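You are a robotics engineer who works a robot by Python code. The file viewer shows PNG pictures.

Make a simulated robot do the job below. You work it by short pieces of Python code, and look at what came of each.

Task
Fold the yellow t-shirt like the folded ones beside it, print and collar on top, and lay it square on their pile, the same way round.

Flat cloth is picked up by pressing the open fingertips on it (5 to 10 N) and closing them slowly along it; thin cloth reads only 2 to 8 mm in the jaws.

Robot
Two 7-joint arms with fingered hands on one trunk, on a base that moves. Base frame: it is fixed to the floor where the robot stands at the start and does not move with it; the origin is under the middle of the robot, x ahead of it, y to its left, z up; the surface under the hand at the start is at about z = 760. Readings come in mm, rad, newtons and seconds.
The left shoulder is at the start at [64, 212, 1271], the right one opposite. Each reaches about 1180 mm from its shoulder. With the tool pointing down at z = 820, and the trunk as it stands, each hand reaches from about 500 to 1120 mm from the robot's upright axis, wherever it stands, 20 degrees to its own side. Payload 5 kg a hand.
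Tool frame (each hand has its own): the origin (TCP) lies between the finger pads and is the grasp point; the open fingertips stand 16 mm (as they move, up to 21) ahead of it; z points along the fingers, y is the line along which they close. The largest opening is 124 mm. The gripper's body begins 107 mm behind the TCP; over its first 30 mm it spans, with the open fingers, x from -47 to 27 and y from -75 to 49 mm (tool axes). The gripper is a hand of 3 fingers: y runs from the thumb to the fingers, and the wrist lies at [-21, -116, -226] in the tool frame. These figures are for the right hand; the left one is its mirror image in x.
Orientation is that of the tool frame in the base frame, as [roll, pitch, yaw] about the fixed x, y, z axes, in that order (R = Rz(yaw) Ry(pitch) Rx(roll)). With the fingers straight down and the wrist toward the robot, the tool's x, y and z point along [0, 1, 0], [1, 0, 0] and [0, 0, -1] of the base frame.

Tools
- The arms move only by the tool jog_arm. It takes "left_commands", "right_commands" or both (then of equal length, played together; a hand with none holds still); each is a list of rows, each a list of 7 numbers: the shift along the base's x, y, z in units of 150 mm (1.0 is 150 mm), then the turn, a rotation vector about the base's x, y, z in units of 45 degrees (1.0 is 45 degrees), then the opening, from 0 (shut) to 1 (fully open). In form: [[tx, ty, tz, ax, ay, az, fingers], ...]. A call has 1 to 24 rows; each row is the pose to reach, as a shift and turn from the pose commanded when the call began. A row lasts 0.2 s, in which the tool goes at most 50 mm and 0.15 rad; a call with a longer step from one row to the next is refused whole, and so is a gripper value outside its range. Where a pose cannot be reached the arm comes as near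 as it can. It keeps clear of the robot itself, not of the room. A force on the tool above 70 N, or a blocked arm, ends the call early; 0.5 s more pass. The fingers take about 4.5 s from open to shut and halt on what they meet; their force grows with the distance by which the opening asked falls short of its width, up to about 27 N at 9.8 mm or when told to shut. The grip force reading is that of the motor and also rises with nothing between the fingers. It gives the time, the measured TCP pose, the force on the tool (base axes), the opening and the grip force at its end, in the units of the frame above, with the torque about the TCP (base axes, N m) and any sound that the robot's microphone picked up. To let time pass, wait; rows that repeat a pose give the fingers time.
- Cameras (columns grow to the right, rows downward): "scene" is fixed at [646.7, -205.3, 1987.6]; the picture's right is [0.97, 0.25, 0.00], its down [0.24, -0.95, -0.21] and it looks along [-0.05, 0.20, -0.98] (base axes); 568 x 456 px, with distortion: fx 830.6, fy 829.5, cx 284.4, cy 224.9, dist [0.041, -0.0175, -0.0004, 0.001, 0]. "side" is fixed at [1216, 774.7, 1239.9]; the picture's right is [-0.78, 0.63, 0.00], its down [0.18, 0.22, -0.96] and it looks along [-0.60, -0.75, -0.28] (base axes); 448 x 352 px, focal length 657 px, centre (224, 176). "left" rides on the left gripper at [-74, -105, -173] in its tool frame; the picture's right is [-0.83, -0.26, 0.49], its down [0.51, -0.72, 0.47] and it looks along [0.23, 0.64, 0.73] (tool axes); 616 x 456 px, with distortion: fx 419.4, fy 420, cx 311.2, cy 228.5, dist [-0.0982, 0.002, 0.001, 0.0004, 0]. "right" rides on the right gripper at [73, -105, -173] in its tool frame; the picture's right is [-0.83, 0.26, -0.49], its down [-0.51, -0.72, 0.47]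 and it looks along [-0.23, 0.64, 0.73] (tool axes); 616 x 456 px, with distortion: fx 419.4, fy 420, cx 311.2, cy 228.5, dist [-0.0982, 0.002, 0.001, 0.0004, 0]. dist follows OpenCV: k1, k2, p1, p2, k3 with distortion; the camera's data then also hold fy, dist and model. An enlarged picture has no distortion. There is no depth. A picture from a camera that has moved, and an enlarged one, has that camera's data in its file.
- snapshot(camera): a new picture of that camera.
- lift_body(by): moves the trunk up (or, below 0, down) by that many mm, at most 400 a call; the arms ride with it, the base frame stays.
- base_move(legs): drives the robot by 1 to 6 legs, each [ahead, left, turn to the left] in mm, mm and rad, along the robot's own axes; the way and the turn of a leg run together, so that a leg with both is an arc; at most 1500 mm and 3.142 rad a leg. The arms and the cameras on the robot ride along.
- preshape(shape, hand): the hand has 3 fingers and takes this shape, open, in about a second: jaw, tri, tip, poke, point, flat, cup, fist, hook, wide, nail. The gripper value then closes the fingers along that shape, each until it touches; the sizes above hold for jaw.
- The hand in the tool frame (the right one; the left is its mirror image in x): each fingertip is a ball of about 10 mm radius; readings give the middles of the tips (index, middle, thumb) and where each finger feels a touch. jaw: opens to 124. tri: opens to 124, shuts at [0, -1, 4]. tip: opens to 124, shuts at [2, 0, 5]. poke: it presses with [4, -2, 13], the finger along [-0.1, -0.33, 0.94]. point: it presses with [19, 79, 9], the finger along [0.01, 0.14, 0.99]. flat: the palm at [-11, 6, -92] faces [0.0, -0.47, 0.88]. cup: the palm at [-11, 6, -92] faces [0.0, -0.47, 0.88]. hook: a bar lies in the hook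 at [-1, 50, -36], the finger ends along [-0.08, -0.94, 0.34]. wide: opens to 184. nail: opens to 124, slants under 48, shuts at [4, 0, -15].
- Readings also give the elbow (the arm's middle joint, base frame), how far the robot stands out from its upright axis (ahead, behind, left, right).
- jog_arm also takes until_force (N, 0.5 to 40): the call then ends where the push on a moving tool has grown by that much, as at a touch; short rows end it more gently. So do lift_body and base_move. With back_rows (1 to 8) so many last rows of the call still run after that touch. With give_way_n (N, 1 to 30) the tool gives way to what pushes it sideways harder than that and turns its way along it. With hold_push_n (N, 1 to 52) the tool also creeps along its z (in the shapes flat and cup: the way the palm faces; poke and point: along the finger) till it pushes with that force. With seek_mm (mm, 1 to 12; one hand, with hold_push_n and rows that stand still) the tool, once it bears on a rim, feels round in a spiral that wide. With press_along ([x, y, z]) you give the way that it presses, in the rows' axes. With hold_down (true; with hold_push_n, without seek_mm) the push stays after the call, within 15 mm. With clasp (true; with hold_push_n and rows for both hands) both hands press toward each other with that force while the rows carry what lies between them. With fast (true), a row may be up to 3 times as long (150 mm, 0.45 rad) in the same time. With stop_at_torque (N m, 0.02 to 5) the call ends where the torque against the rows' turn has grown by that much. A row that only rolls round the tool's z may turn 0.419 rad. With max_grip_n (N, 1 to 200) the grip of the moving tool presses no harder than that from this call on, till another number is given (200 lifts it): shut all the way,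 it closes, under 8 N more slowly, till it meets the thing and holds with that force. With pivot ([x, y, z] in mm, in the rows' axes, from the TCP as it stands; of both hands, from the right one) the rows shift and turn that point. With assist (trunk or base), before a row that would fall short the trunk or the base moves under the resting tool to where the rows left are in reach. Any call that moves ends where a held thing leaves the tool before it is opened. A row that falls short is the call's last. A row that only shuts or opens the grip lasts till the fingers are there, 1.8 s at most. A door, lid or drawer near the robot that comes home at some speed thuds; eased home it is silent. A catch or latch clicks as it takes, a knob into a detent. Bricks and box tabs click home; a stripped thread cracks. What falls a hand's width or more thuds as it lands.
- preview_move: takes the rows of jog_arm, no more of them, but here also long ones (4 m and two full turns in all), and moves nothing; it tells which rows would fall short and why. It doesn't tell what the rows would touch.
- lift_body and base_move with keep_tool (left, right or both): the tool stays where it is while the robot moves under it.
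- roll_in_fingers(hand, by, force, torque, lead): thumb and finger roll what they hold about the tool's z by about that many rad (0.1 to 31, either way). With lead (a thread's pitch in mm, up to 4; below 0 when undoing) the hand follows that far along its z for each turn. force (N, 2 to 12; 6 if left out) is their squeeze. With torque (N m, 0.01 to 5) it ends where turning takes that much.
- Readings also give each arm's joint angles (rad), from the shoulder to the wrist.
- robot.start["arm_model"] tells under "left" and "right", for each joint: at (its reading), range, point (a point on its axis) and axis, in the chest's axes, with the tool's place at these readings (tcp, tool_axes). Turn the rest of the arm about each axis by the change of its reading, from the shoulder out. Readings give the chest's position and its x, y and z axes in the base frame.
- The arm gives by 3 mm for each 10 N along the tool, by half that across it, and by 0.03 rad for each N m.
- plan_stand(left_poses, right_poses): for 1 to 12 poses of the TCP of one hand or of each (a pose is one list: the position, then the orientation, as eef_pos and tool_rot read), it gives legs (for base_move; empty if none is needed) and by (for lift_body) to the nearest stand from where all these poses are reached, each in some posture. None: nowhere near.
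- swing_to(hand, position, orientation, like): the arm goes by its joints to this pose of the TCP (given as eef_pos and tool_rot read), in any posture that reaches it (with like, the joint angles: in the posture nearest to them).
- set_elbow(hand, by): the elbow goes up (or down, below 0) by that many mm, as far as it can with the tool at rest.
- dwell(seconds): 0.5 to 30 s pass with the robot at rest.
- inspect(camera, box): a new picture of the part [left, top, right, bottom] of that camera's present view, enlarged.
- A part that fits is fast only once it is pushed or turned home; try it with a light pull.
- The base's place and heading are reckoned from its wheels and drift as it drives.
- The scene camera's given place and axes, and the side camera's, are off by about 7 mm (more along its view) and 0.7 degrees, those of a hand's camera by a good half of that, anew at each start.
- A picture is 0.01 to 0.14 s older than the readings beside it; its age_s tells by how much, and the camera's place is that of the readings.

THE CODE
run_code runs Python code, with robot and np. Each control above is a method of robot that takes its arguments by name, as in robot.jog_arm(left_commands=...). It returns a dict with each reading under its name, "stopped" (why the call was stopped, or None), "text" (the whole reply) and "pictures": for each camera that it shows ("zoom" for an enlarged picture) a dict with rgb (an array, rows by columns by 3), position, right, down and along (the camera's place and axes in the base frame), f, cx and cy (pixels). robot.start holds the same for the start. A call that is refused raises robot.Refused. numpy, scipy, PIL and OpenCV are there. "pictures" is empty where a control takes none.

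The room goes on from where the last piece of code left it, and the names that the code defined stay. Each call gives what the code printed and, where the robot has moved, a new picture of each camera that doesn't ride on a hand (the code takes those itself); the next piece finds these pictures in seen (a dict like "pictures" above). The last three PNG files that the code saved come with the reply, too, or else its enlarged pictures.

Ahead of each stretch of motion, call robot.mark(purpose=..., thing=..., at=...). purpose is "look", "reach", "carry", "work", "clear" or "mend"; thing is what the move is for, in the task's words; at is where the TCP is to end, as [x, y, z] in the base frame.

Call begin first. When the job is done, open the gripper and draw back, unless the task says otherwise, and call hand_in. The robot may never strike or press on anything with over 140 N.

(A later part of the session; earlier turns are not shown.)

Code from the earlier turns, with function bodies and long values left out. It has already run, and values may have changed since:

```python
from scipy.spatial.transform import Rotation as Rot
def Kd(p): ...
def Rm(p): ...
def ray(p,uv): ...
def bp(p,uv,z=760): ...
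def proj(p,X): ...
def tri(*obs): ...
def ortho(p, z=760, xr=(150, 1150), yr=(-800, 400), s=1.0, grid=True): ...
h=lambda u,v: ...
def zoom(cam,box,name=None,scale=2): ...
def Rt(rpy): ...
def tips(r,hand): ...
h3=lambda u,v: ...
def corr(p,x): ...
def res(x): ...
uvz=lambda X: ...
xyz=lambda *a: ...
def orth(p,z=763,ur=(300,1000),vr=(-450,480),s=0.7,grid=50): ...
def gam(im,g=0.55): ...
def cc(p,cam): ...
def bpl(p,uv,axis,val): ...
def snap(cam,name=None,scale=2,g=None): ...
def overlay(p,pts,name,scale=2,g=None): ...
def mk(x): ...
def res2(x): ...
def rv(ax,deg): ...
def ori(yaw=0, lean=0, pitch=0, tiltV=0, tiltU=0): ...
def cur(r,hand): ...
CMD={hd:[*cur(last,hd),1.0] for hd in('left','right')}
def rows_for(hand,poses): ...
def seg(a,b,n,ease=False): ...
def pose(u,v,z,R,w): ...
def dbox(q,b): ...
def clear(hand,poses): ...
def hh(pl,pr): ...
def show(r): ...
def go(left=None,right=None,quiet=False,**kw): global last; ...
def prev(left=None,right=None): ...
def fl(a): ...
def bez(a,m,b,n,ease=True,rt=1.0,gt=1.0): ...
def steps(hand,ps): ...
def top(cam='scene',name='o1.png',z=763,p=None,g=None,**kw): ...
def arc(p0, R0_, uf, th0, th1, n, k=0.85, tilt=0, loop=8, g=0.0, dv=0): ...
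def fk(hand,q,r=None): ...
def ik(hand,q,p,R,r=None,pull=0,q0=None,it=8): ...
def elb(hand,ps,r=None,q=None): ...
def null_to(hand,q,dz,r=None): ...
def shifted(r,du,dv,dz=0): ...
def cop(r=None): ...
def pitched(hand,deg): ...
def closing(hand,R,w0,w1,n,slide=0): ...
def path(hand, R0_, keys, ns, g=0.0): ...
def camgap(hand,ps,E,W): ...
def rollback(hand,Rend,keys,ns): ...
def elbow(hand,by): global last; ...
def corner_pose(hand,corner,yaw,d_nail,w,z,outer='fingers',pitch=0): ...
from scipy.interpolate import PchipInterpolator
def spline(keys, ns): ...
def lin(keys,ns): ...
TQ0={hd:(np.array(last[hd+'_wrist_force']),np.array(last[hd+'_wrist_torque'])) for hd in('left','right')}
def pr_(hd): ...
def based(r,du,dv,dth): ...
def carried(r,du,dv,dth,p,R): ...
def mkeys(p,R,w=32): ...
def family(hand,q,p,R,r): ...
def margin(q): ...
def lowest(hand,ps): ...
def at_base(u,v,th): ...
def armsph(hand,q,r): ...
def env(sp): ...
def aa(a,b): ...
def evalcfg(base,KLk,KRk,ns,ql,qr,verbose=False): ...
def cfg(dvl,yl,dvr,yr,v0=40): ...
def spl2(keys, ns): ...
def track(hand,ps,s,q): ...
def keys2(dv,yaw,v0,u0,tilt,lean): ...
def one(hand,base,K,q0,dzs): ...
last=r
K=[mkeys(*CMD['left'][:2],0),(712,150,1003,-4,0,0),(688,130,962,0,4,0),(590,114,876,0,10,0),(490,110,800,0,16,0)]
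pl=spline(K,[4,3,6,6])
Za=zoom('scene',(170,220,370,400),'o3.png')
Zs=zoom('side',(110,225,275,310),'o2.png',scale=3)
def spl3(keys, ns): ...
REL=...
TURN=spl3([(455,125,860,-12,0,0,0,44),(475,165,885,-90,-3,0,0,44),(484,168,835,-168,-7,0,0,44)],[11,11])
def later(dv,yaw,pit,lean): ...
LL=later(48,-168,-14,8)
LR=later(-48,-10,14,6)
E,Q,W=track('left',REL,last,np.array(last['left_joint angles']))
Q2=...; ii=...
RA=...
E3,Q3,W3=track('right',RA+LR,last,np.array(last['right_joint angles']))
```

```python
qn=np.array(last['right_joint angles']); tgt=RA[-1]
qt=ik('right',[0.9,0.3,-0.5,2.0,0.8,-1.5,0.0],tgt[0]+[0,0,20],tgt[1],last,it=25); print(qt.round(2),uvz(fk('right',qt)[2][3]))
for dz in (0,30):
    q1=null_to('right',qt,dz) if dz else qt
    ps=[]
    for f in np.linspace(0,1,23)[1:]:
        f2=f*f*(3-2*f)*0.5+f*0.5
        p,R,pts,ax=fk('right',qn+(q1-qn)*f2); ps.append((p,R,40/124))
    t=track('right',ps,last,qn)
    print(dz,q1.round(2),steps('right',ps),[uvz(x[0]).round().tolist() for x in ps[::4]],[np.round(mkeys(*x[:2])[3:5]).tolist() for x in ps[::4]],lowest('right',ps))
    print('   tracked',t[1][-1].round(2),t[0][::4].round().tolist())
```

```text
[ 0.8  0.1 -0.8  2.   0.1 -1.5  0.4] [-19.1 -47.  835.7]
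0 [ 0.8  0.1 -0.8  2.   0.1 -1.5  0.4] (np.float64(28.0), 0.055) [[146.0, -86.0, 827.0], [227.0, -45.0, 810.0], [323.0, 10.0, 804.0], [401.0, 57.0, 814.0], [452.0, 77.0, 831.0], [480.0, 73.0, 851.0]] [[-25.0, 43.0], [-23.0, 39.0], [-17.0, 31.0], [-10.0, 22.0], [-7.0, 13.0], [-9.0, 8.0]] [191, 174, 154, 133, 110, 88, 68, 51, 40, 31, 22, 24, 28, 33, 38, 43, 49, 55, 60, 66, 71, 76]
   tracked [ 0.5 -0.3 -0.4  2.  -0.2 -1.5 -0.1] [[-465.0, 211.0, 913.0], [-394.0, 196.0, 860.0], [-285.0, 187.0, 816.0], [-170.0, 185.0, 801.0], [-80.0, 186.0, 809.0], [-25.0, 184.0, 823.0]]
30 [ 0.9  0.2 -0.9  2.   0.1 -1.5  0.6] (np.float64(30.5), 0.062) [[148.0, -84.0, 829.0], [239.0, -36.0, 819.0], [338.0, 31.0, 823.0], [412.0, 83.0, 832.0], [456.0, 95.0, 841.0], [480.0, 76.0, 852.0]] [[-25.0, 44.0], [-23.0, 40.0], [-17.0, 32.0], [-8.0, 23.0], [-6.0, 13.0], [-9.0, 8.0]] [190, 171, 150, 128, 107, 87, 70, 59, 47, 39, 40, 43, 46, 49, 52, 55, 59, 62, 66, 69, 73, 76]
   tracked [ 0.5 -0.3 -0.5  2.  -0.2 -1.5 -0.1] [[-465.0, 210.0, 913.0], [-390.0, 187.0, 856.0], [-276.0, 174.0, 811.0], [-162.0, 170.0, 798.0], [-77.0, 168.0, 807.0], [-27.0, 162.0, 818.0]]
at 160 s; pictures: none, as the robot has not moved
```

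```python
REL=spl3([(490,110,800,0,16,0,0,0),(478,110,799,0,10,0,0,26),(456,110,802,0,2,0,0,38),(462,128,885,-14,0,0,0,44)],[4,3,4])
E,Q,W=track('left',REL,last,np.array(last['left_joint angles'])); qs=Q[-1]
q=null_to('left',qs,135); E2,Q2,W2=track('left',TURN,last,q)
HL=(xyz(484,168,860),ori(-168,0,-6)); qL=ik('left',Q2[-1],*HL,last,it=15)
def swingchk(hand,q0,q1):
    o=[]
    for f in np.linspace(0,1,9):
        q=q0+(q1-q0)*f; p,R,pts,ax=fk(hand,q); o.append((uvz(p).round().tolist(),lowest(hand,[(p,R,0)])[0],env(armsph(hand,q,last))))
    return o
print(qL.round(2),uvz(fk('left',qL)[2][3])); [print(x) for x in swingchk('left',qs,qL)]
HR=(xyz(478,71,875),ori(-10,0,8)); qR=ik('right',null_to('right',qt,20),*HR,last,it=15)
print(qR.round(2),uvz(fk('right',qR)[2][3])); [print(x) for x in swingchk('right',qn,qR)]
print([aa(armsph('left',qL,last),armsph('right',qn+(qR-qn)*f,last)) for f in np.linspace(0,1,13)])
E3,Q3,W3=track('right',LR,last,qR); ii=[0,3,7,9,11,12]
print('R marg',np.min([margin(x) for x in Q3],0).round(2).tolist(),'j6',Q3[:,5].min().round(2),E3[ii].round().tolist(),[env(armsph('right',Q3[i],last)) for i in ii])
E2,Q2,W2=track('left',LL,last,qL)
print('L marg',np.min([margin(x) for x in Q2],0).round(2).tolist(),camgap('left',LL,E2,W2),E2[ii].round().tolist(),[env(armsph('left',Q2[i],last)) for i in ii])
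```

```text
[ 1.8  1.  -1.7  1.9  1.9 -1.3 -1.6] [ 521.3  591.  1208.7]
([462.0, 128.0, 885.0], 108, ('table', 143))
([446.0, 140.0, 860.0], 76, ('table', 111))
([438.0, 156.0, 846.0], 56, ('table', 86))
([437.0, 172.0, 839.0], 47, ('table', 71))
([442.0, 184.0, 837.0], 46, ('table', 65))
([450.0, 190.0, 838.0], 47, ('table', 69))
([459.0, 190.0, 841.0], 53, ('table', 79))
([470.0, 182.0, 848.0], 64, ('table', 95))
([484.0, 168.0, 860.0], 80, ('table', 114))
[ 0.9  0.2 -0.9  2.1  0.1 -1.5  0.6] [-10.5 -96.7 857.7]
([132.0, -92.0, 832.0], 206, ('table', 236))
([205.0, -56.0, 822.0], 136, ('table', 169))
([271.0, -17.0, 821.0], 83, ('table', 118))
([328.0, 19.0, 825.0], 55, ('table', 95))
([373.0, 51.0, 832.0], 44, ('table', 77))
([410.0, 75.0, 840.0], 54, ('table', 81))
([438.0, 87.0, 849.0], 65, ('table', 96))
([460.0, 86.0, 860.0], 78, ('table', 112))
([478.0, 71.0, 875.0], 95, ('table', 131))
[347, 298, 249, 202, 158, 118, 83, 55, 36, 26, 23, 18, 20]
R marg [1.67, 0.44, 1.65, 0.53, 2.21, 0.52, 2.4] j6 -1.49 [[-67.0, -85.0, 836.0], [96.0, -83.0, 910.0], [55.0, -240.0, 1003.0], [-95.0, -227.0, 917.0], [-212.0, -212.0, 899.0], [-255.0, -216.0, 910.0]] [('table', 31), ('shelf', 123), ('wallR', 31), ('wallR', 30), ('wallR', 28), ('wallR', 28)]
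L marg [0.93, 0.64, 0.79, 0.62, 0.89, 0.55, 1.31] [84, 81, 74, 70, 68, 68, 68, 69, 74, 81, 87, 90, 91] [[524.0, 571.0, 1184.0], [513.0, 624.0, 1270.0], [510.0, 244.0, 1290.0], [516.0, 262.0, 1239.0], [505.0, 244.0, 1203.0], [502.0, 236.0, 1211.0]] [('table', 28), ('shelf', 171), ('shelf', 101), ('pile', 116), ('pile', 41), ('pile', 72)]
at 160 s; pictures: none, as the robot has not moved
```

```python
REL=spl3([(490,110,800,0,16,0,0,0),(478,110,799,0,10,0,0,26),(456,110,802,0,2,0,0,38),(462,128,900,-14,0,0,0,44)],[4,3,4])
print(steps('left',REL))
robot.mark(purpose='clear',thing='folded yellow t-shirt (let go to take it with both hands)',at=[float(x) for x in REL[-1][0]])
r=go(REL,None)
Za=zoom('scene',(150,190,390,385),'o3.png'); top('scene','o1.png',z=780,ur=(430,760),vr=(-20,240),s=0.33,grid=20,p=Za)
Zs=zoom('side',(110,215,285,310),'o2.png',scale=3)
```

```text
(np.float64(37.1), 0.092)
t 163.0 stopped: None
left [461.1 128.5 900.4] err [-0.9  0.5  0.4] 0.2 F [ 0.  -0.3 -0.3] w 41.6 gf 0.1 elbow [ 445.1  596.4 1015. ]
   tips [[-9.4, 30.3, 5.3], [15.5, 31.4, 5.8], [0.4, -31.3, 3.2]] q [1.066, 0.859, -0.934, 2.379, 0.4, -1.827, 1.428]
right [132.3 -91.3 830.8] err [-0.3  0.3 -0.1] 0.0 F [-0.3  0.1  0.3] w 31.2 gf 0.1 elbow [-475.8  214.7  924.1]
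   tips [[8.6, 25.1, 5.5], [-14.7, 24.6, 4.9], [-0.7, -26.6, 4.3]] q [-0.401, 0.145, 0.047, 2.456, 0.525, -0.23, -0.4]
   left joints allow a turn about the tool's z of : [4.712, -1.047]
at 163 s; pictures: scene, side, o3.png, o1.png, o2.png
```

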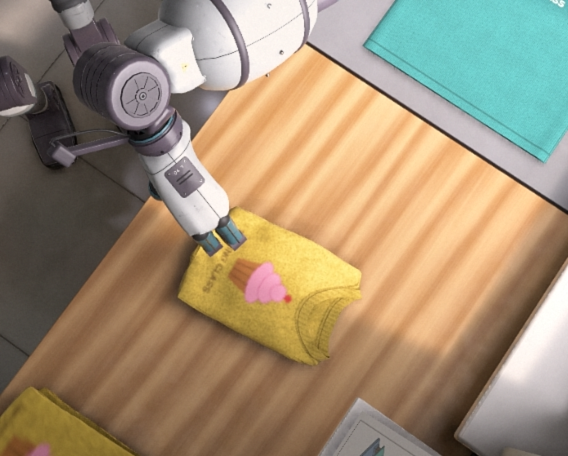

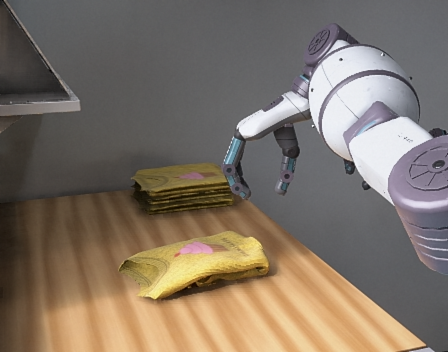

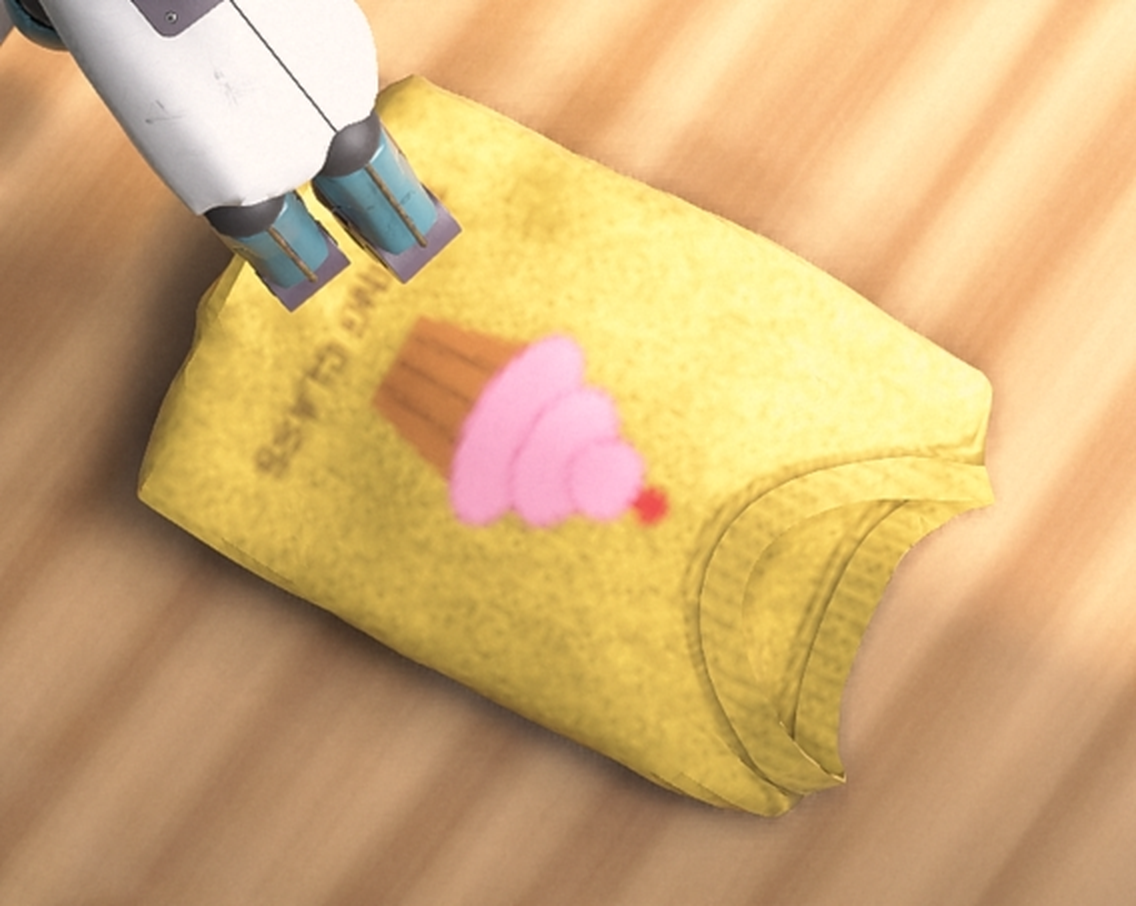

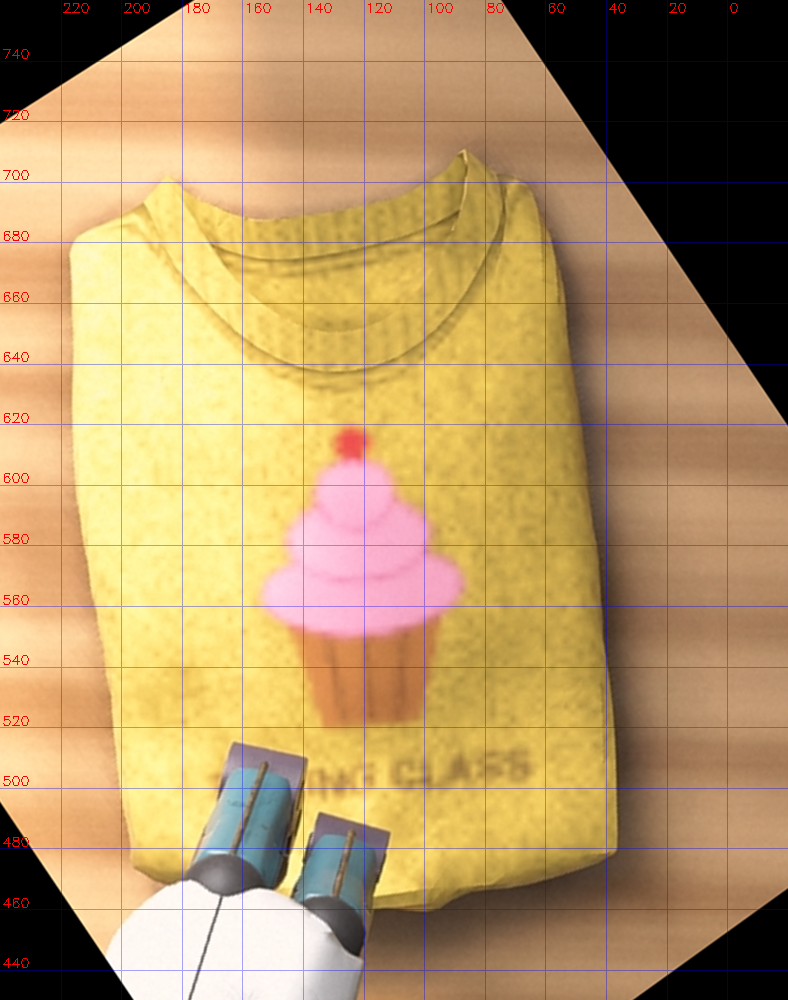

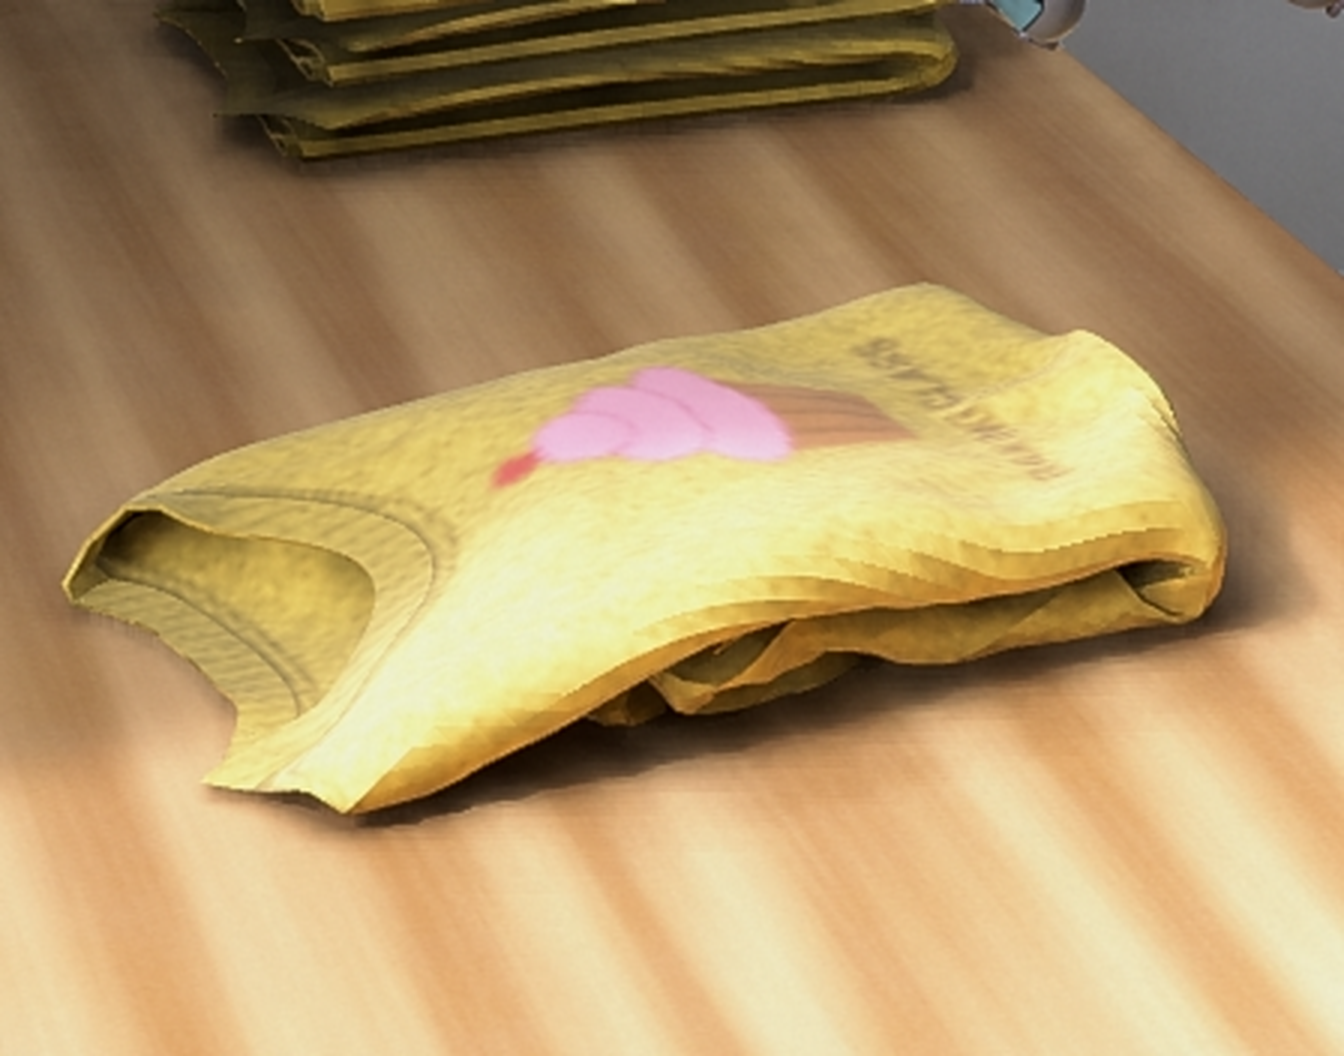

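```python
def swing(hand,p,R,q):
    global last
    r=robot.swing_to(hand=hand,position=[float(x) for x in p],orientation=[float(x) for x in Rot.from_matrix(R).as_euler('xyz')],like=[float(x) for x in q]); last=r
    CMD[hand]=[np.array(p,float),R,CMD[hand][2]]
    if r['stopped']: CMD[hand][:2]=cur(r,hand)
    show(r); return r
HL=(xyz(485,164,872),ori(-168,0,-6)); qL=ik('left',qL,*HL,last,it=15)
print([x[1] for x in swingchk('left',np.array(last['left_joint angles']),qL)])
print(np.abs(Rt(Rot.from_matrix(HL[1]).as_euler('xyz'))-HL[1]).max())
robot.mark(purpose='reach',thing='folded yellow t-shirt (left part of its fold)',at=[float(x) for x in HL[0]])
r=swing('left',*HL,qL)
Pl=snap('left','o1.png',g=0.8)
```

```text
[123, 91, 70, 61, 59, 60, 66, 76, 92]
3.3306690738754696e-16
t 167.7 stopped: None
left [485.1 164.3 871.5] err [ 0.1  0.3 -0.5] 0.3 F [-0.  -0.2 -0.2] w 41.8 gf 0.1 elbow [ 519.   593.3 1197.1]
   tips [[-9.4, 30.3, 5.3], [14.2, 32.2, 4.8], [0.5, -32.9, 3.7]] q [1.742, 0.997, -1.602, 1.883, 1.916, -1.33, -1.539]
right [132.4 -91.3 830.7] err [-0.2  0.3 -0.2] 0.1 F [-0.2 -0.4  0.5] w 31.2 gf 0.1 elbow [-475.8  214.7  924.1]
   tips [[8.6, 25.1, 5.5], [-14.7, 24.6, 4.9], [-0.7, -26.6, 4.3]] q [-0.401, 0.145, 0.045, 2.454, 0.525, -0.23, -0.4]
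at 168 s; pictures: scene, side, o1.png
```

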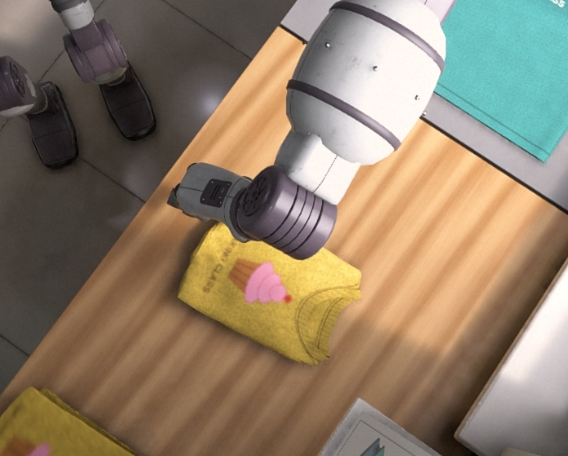

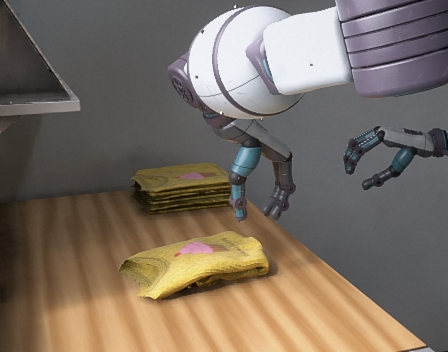

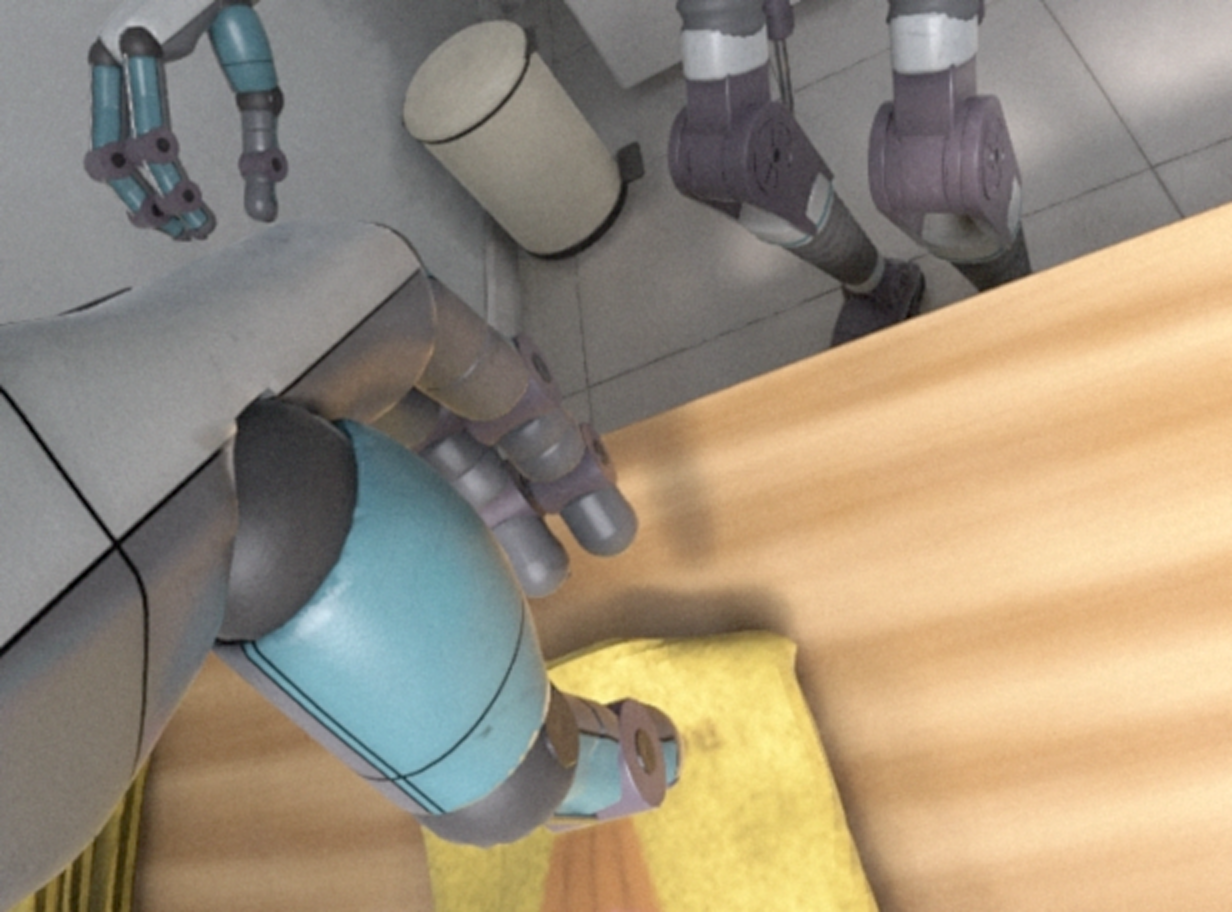

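```python
Zp=zoom('right',(170,150,370,300),'o1.png'); Zq=zoom('side',(120,145,250,230),'o2.png',scale=3); Zx=zoom('scene',(0,365,150,456))
HR=(xyz(484,62,872),ori(-10,0,8)); qR=ik('right',null_to('right',qt,12),*HR,last,it=15)
qn=np.array(last['right_joint angles']); qLn=np.array(last['left_joint angles'])
print([x[1] for x in swingchk('right',qn,qR)],[aa(armsph('left',qLn,last),armsph('right',qn+(qR-qn)*f,last)) for f in np.linspace(0,1,13)])
robot.mark(purpose='reach',thing='folded yellow t-shirt (right part of its fold)',at=[float(x) for x in HR[0]])
r=swing('right',*HR,qR)
Pr=snap('right','o3.png',g=0.8)
```

```text
[205, 136, 81, 53, 37, 47, 59, 73, 92] [345, 298, 252, 207, 165, 126, 92, 65, 46, 36, 29, 22, 23]
t 173.3 stopped: None
left [485.  163.9 872.1] err [-0.  -0.1  0.1] 0.3 F [ 0.2 -0.3 -0.1] w 41.8 gf 0.1 elbow [ 519.4  592.4 1196.9]
   tips [[-9.4, 30.3, 5.3], [14.2, 32.2, 4.8], [0.5, -32.9, 3.7]] q [1.747, 0.998, -1.6, 1.887, 1.916, -1.332, -1.534]
right [483.9  61.5 871.6] err [-0.1 -0.5 -0.4] 0.3 F [-0.4  0.1  0.1] w 31.2 gf 0.0 elbow [  10.7 -194.   926.1]
   tips [[8.6, 25.1, 5.5], [-14.7, 24.6, 4.9], [-0.7, -26.6, 4.3]] q [1.124, 0.34, -1.089, 2.047, 0.241, -1.452, 0.822]
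at 173 s; pictures: scene, side, o1.png, o2.png, o3.png
```

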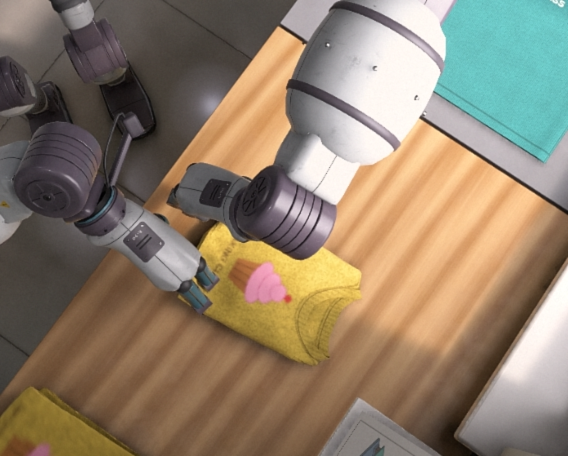

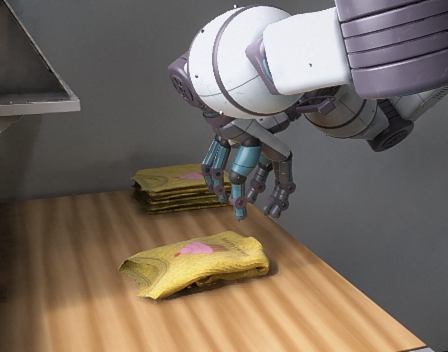

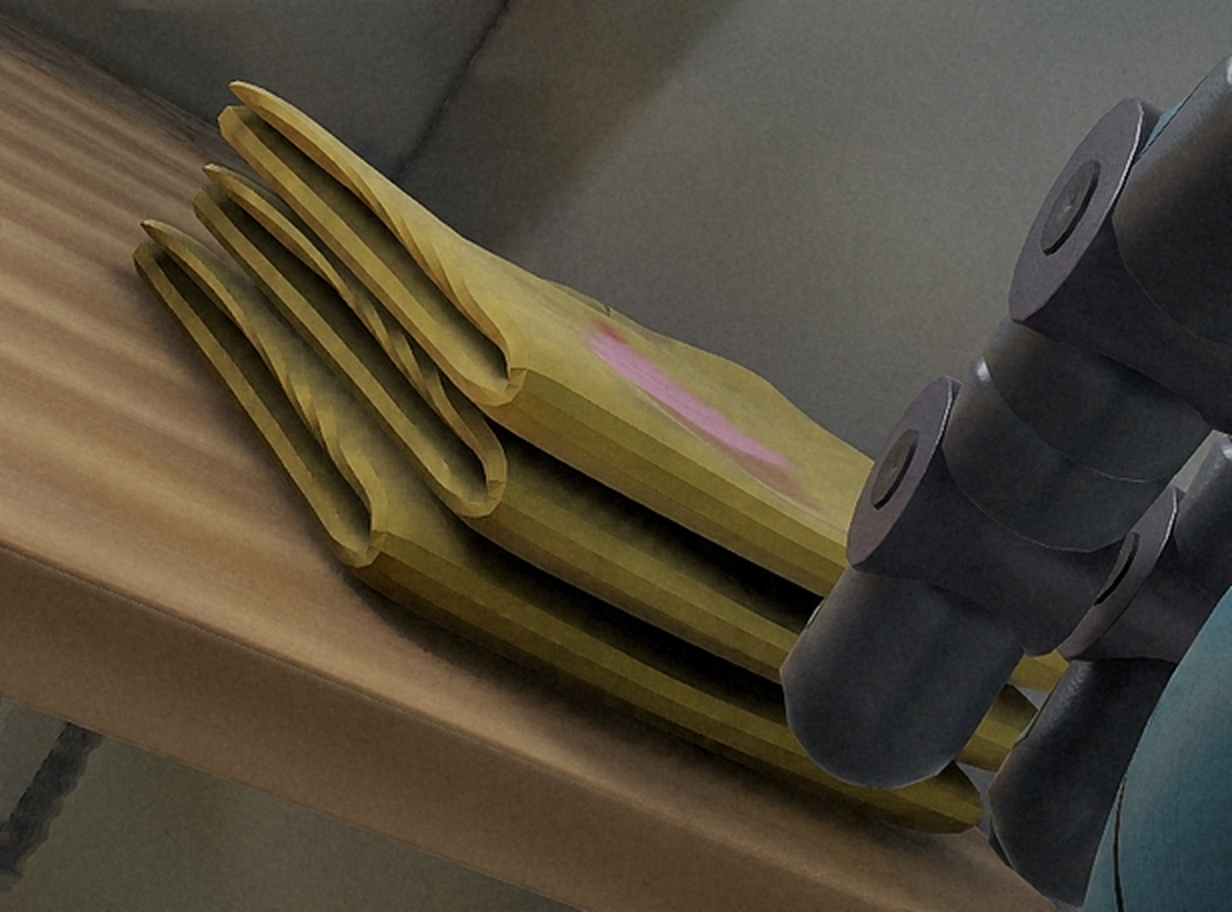

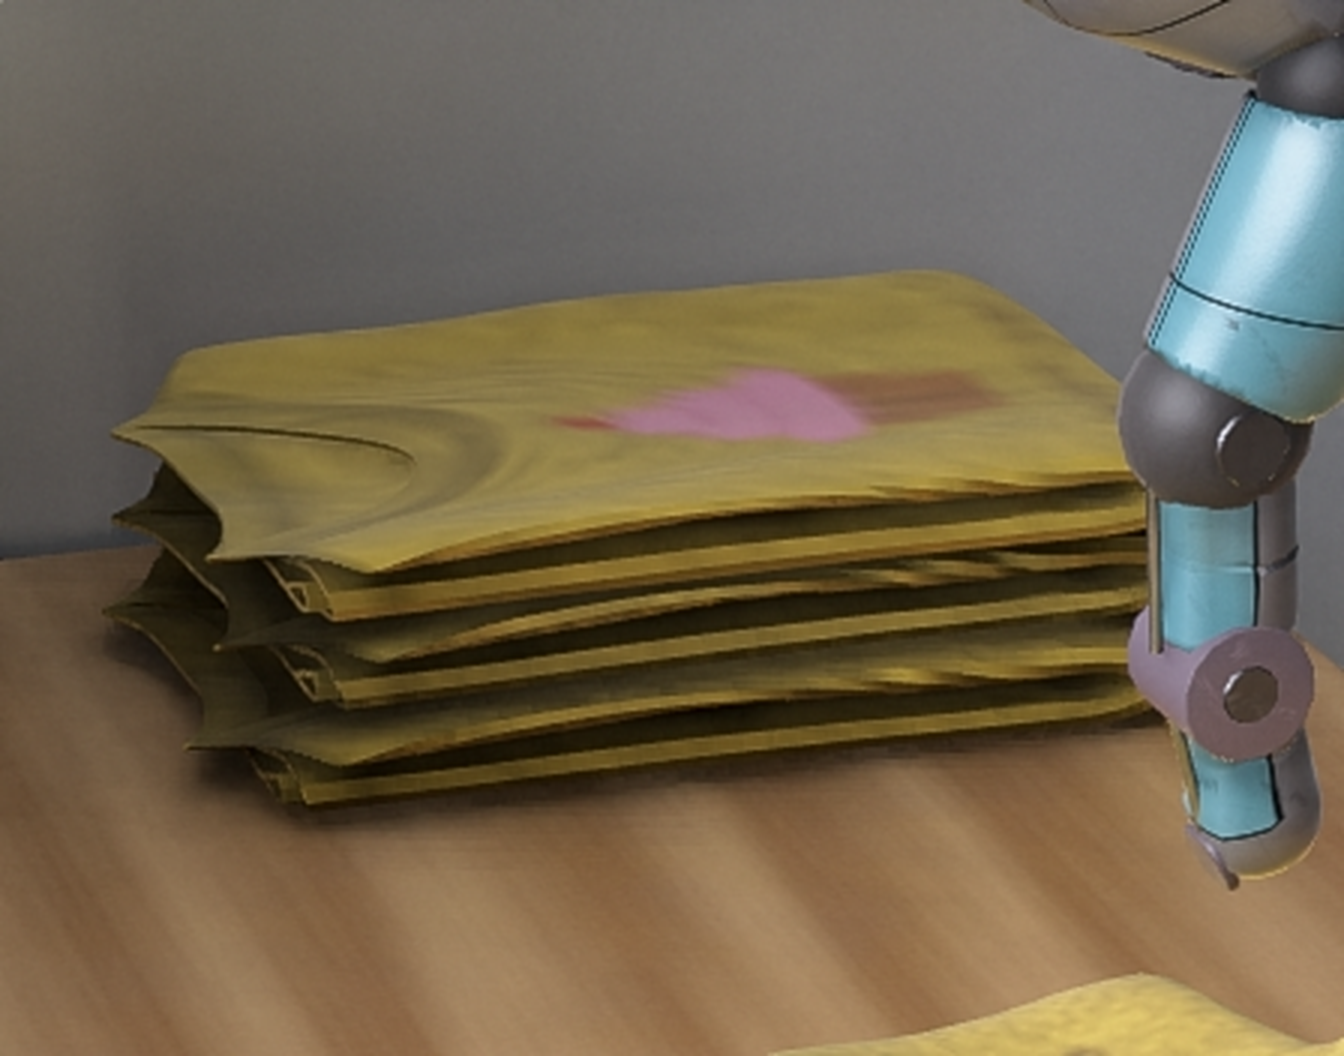

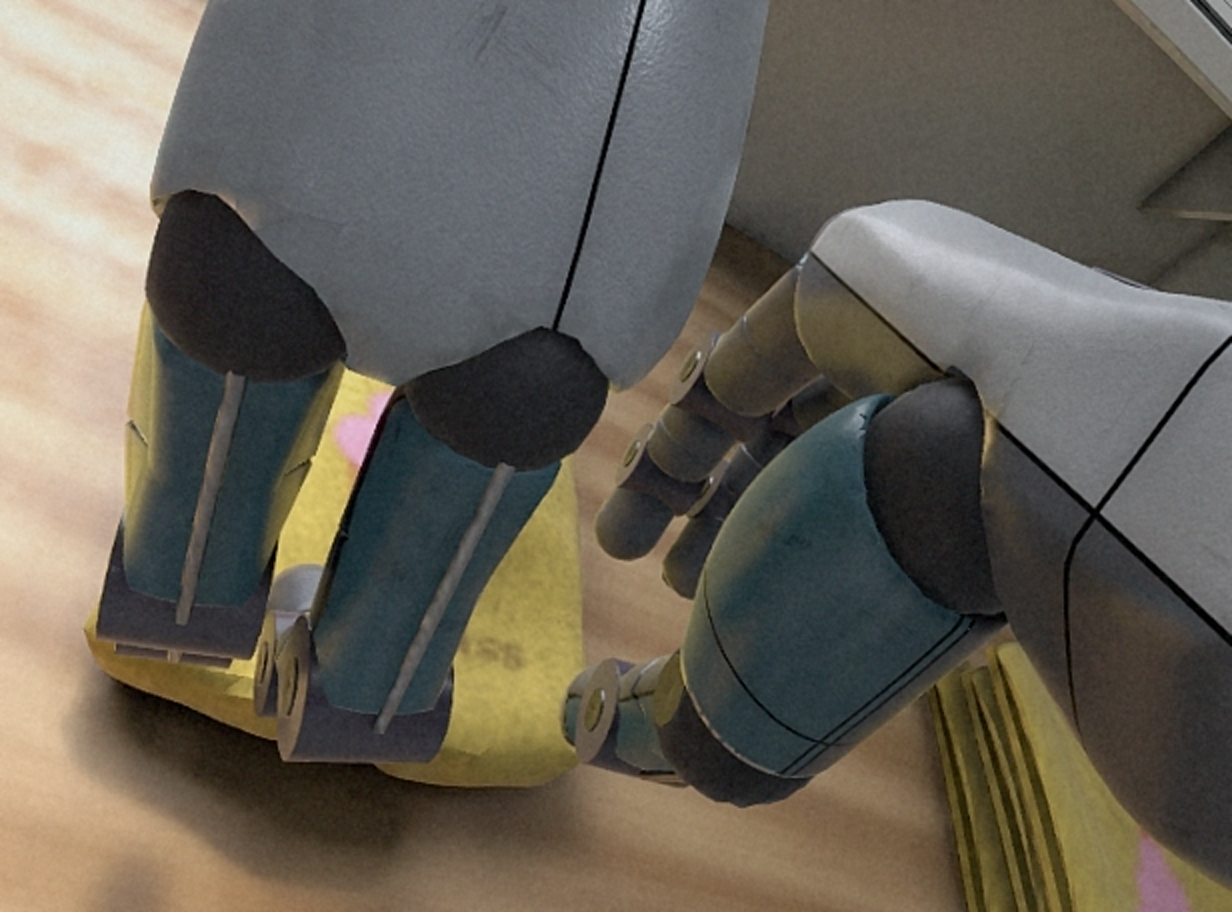

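```python
cl=cc(Pl,'left'); cr=cc(Pr,'right')
print('L',[bpl(cl,h(*q),2,773).round().tolist() for q in [(555,661),(630,639),(700,637),(760,631),(796,643)]])
print('R',[bpl(cr,h(*q),2,770).round().tolist() for q in [(100,670),(200,708),(275,738),(385,768),(440,785),(530,786),(578,765)]])
qn=np.array(last['right_joint angles'])
for dz in (0,-50,-80,-95):
    q=null_to('right',qn,dz) if dz else qn
    E3,Q3,W3=track('right',LR,last,q); ii=[0,3,7,9,11,12]
    print(dz,uvz(fk('right',q)[2][3]).round(),'marg',np.min([margin(x) for x in Q3],0).round(2).tolist(),'j6',Q3[:,5].min().round(2),E3[ii].round().tolist(),min((env(armsph('right',Q3[i],last)) for i in ii[1:]),key=lambda t:t[1]))
# pile, from the parked right camera and the side camera
cp=cc(Zp,'right'); cq=cc(Zq,'side')
for nm,a,b in (('hem corner top',(222,125),(335,612)),('hem corner bottom',(138,262),(305,797)),('cherry',(600,332),(580,422))):
    X,e=tri((cp,h(*a)),(cq,h3(*b))); print(nm,uvz(X),e)
print('fold L',bpl(cp,h(520,385),0,382),bpl(cp,h(520,385),2,810),'fold R',bpl(cp,h(1062,672),2,810),bpl(cp,h(1062,672),0,388))
print([bpl(cq,h3(*q),2,z).round().tolist() for q,z in (((113,434),816),((208,557),816),((190,350),816),((370,570),815),((940,272),820))])
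```

```text
L [[453.0, 93.0, 773.0], [453.0, 127.0, 773.0], [460.0, 155.0, 773.0], [464.0, 178.0, 773.0], [472.0, 190.0, 773.0]]
R [[470.0, 182.0, 770.0], [468.0, 151.0, 770.0], [466.0, 128.0, 770.0], [466.0, 92.0, 770.0], [466.0, 74.0, 770.0], [473.0, 42.0, 770.0], [486.0, 24.0, 770.0]]
0 [  11. -193.  927.] marg [1.52, 0.58, 1.4, 0.52, 2.15, 0.55, 2.12] j6 -1.46 [[-33.0, -174.0, 892.0], [108.0, -170.0, 976.0], [20.0, -303.0, 1067.0], [-126.0, -304.0, 998.0], [-234.0, -296.0, 991.0], [-276.0, -302.0, 1012.0]] ('wallR', 0)
-50 [  -5. -131.  876.] marg [1.63, 0.48, 1.58, 0.52, 2.22, 0.52, 2.31] j6 -1.48 [[-58.0, -114.0, 849.0], [100.0, -111.0, 926.0], [43.0, -260.0, 1019.0], [-107.0, -252.0, 938.0], [-223.0, -240.0, 924.0], [-266.0, -245.0, 939.0]] ('wallR', 23)
-80 [-14. -73. 846.] marg [1.69, 0.39, 1.72, 0.52, 2.2, 0.51, 2.47] j6 -1.49 [[-73.0, -58.0, 823.0], [95.0, -56.0, 896.0], [66.0, -221.0, 989.0], [-82.0, -202.0, 898.0], [-199.0, -183.0, 876.0], [-241.0, -187.0, 883.0]] ('wallR', 28)
-95 [-18. -31. 831.] marg [1.72, 0.32, 1.8, 0.52, 2.2, 0.51, 2.58] j6 -1.49 [[-80.0, -18.0, 811.0], [92.0, -18.0, 882.0], [83.0, -193.0, 974.0], [-61.0, -167.0, 878.0], [-177.0, -144.0, 850.0], [-216.0, -146.0, 854.0]] ('wallR', 28)
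hem corner top [ 581.3 -178.8  808.2] [2.3, 2.3]
hem corner bottom [ 588.5 -181.4  767. ] [1.7, 1.7]
cherry [ 505.5 -257.4  818. ] [0.6, 0.6]
fold L [ 382.  -174.1  817.9] [ 431.2 -202.9  810. ] fold R [ 414.5 -362.6  810. ] [ 388.  -336.8  814.4]
[[603.0, -289.0, 816.0], [604.0, -193.0, 816.0], [572.0, -350.0, 816.0], [574.0, -176.0, 815.0], [393.0, -341.0, 820.0]]
at 173 s; pictures: none, as the robot has not moved
```

```python
robot.mark(purpose='reach',thing='folded yellow t-shirt (its fold, with both hands)',at=[float(x) for x in xyz(482,63,779)])
elbow('right',-82)
print(uvz(last['right_eef_pos']))
for hd in ('left','right'): TQ0[hd]=(np.array(last[hd+'_wrist_force']),np.array(last[hd+'_wrist_torque']))
pl=spl3([(485,164,872,-168,-6,0,0,44),(479,158,825,-169,-8,0,0,46),(478,157,786,-169,-8,0,0,46)],[3,4])
pr=spl3([(484,62,872,-10,8,0,0,32),(482,62,827,-9,8,0,0,44),(482,62,789,-9,8,0,0,44)],[3,4])
print(hh(pl,pr),steps('left',pl),steps('right',pr))
r=go(pl,pr,quiet=True); print(uvz(r['left_eef_pos']),r['left_wrist_force'],uvz(r['right_eef_pos']),r['right_wrist_force'],r['stopped'])
r=go([pl[-1]]*3,[pr[-1]]*3,hold_push_n=7)
cop()
Pl=snap('left','o1.png',g=0.8); Pr=snap('right','o2.png',g=0.8); Zs=zoom('side',(180,190,310,300),'o3.png')
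```

```text
elbow [-15.7 -64.7 841.9] [0.834, 0.133, -0.777, 2.047, 0.079, -1.51, 0.452] None
[483.8  61.8 872.1]
14 (np.float64(18.0), 0.018) (np.float64(16.8), 0.008)
[478.1 156.4 786.6] [0.3, -0.4, 0.1] [482.1  62.  788.8] [-0.5, 0.0, 0.6] None
t 178.1 stopped: None
left [478.6 157.1 779.7] err [0. 0. 0.] 0.3 F [ 0.1 -0.6  2.2] w 45.2 gf 0.0 elbow [ 518.6  570.1 1160. ]
   tips [[-8.4, 31.6, 4.4], [15.5, 31.8, 4.6], [0.2, -33.9, 3.3]] q [1.653, 0.935, -1.663, 1.82, 1.801, -1.227, -1.581]
right [483.4  61.6 781.9] err [0. 0. 0.] 0.3 F [-0.4 -0.   1.4] w 43.2 gf 0.1 elbow [ -49.8 -100.7  844.9]
   tips [[9.6, 31.6, 5.1], [-16.1, 31.1, 5.2], [-0.1, -31.6, 3.3]] q [0.831, 0.244, -0.904, 1.946, 0.077, -1.304, 0.569]
   left_mean force : [0.14, -0.43, 0.7]
   left_touch : [[-14.6, 33.6, 15.9], None, None]
   right_mean force : [-0.31, 0.09, 0.65]
   right_touch : [None, None, [5.0, -37.1, 16.4]]
   left joints allow a turn about the tool's z of : [1.571, -2.443]
   right joints allow a turn about the tool's z of : [1.222, -2.967]
left F tool [ 0.3 -0.3 -2.1] centre of push x,y -19.9 10.1
at 178 s; pictures: scene, side, o1.png, o2.png, o3.png
```

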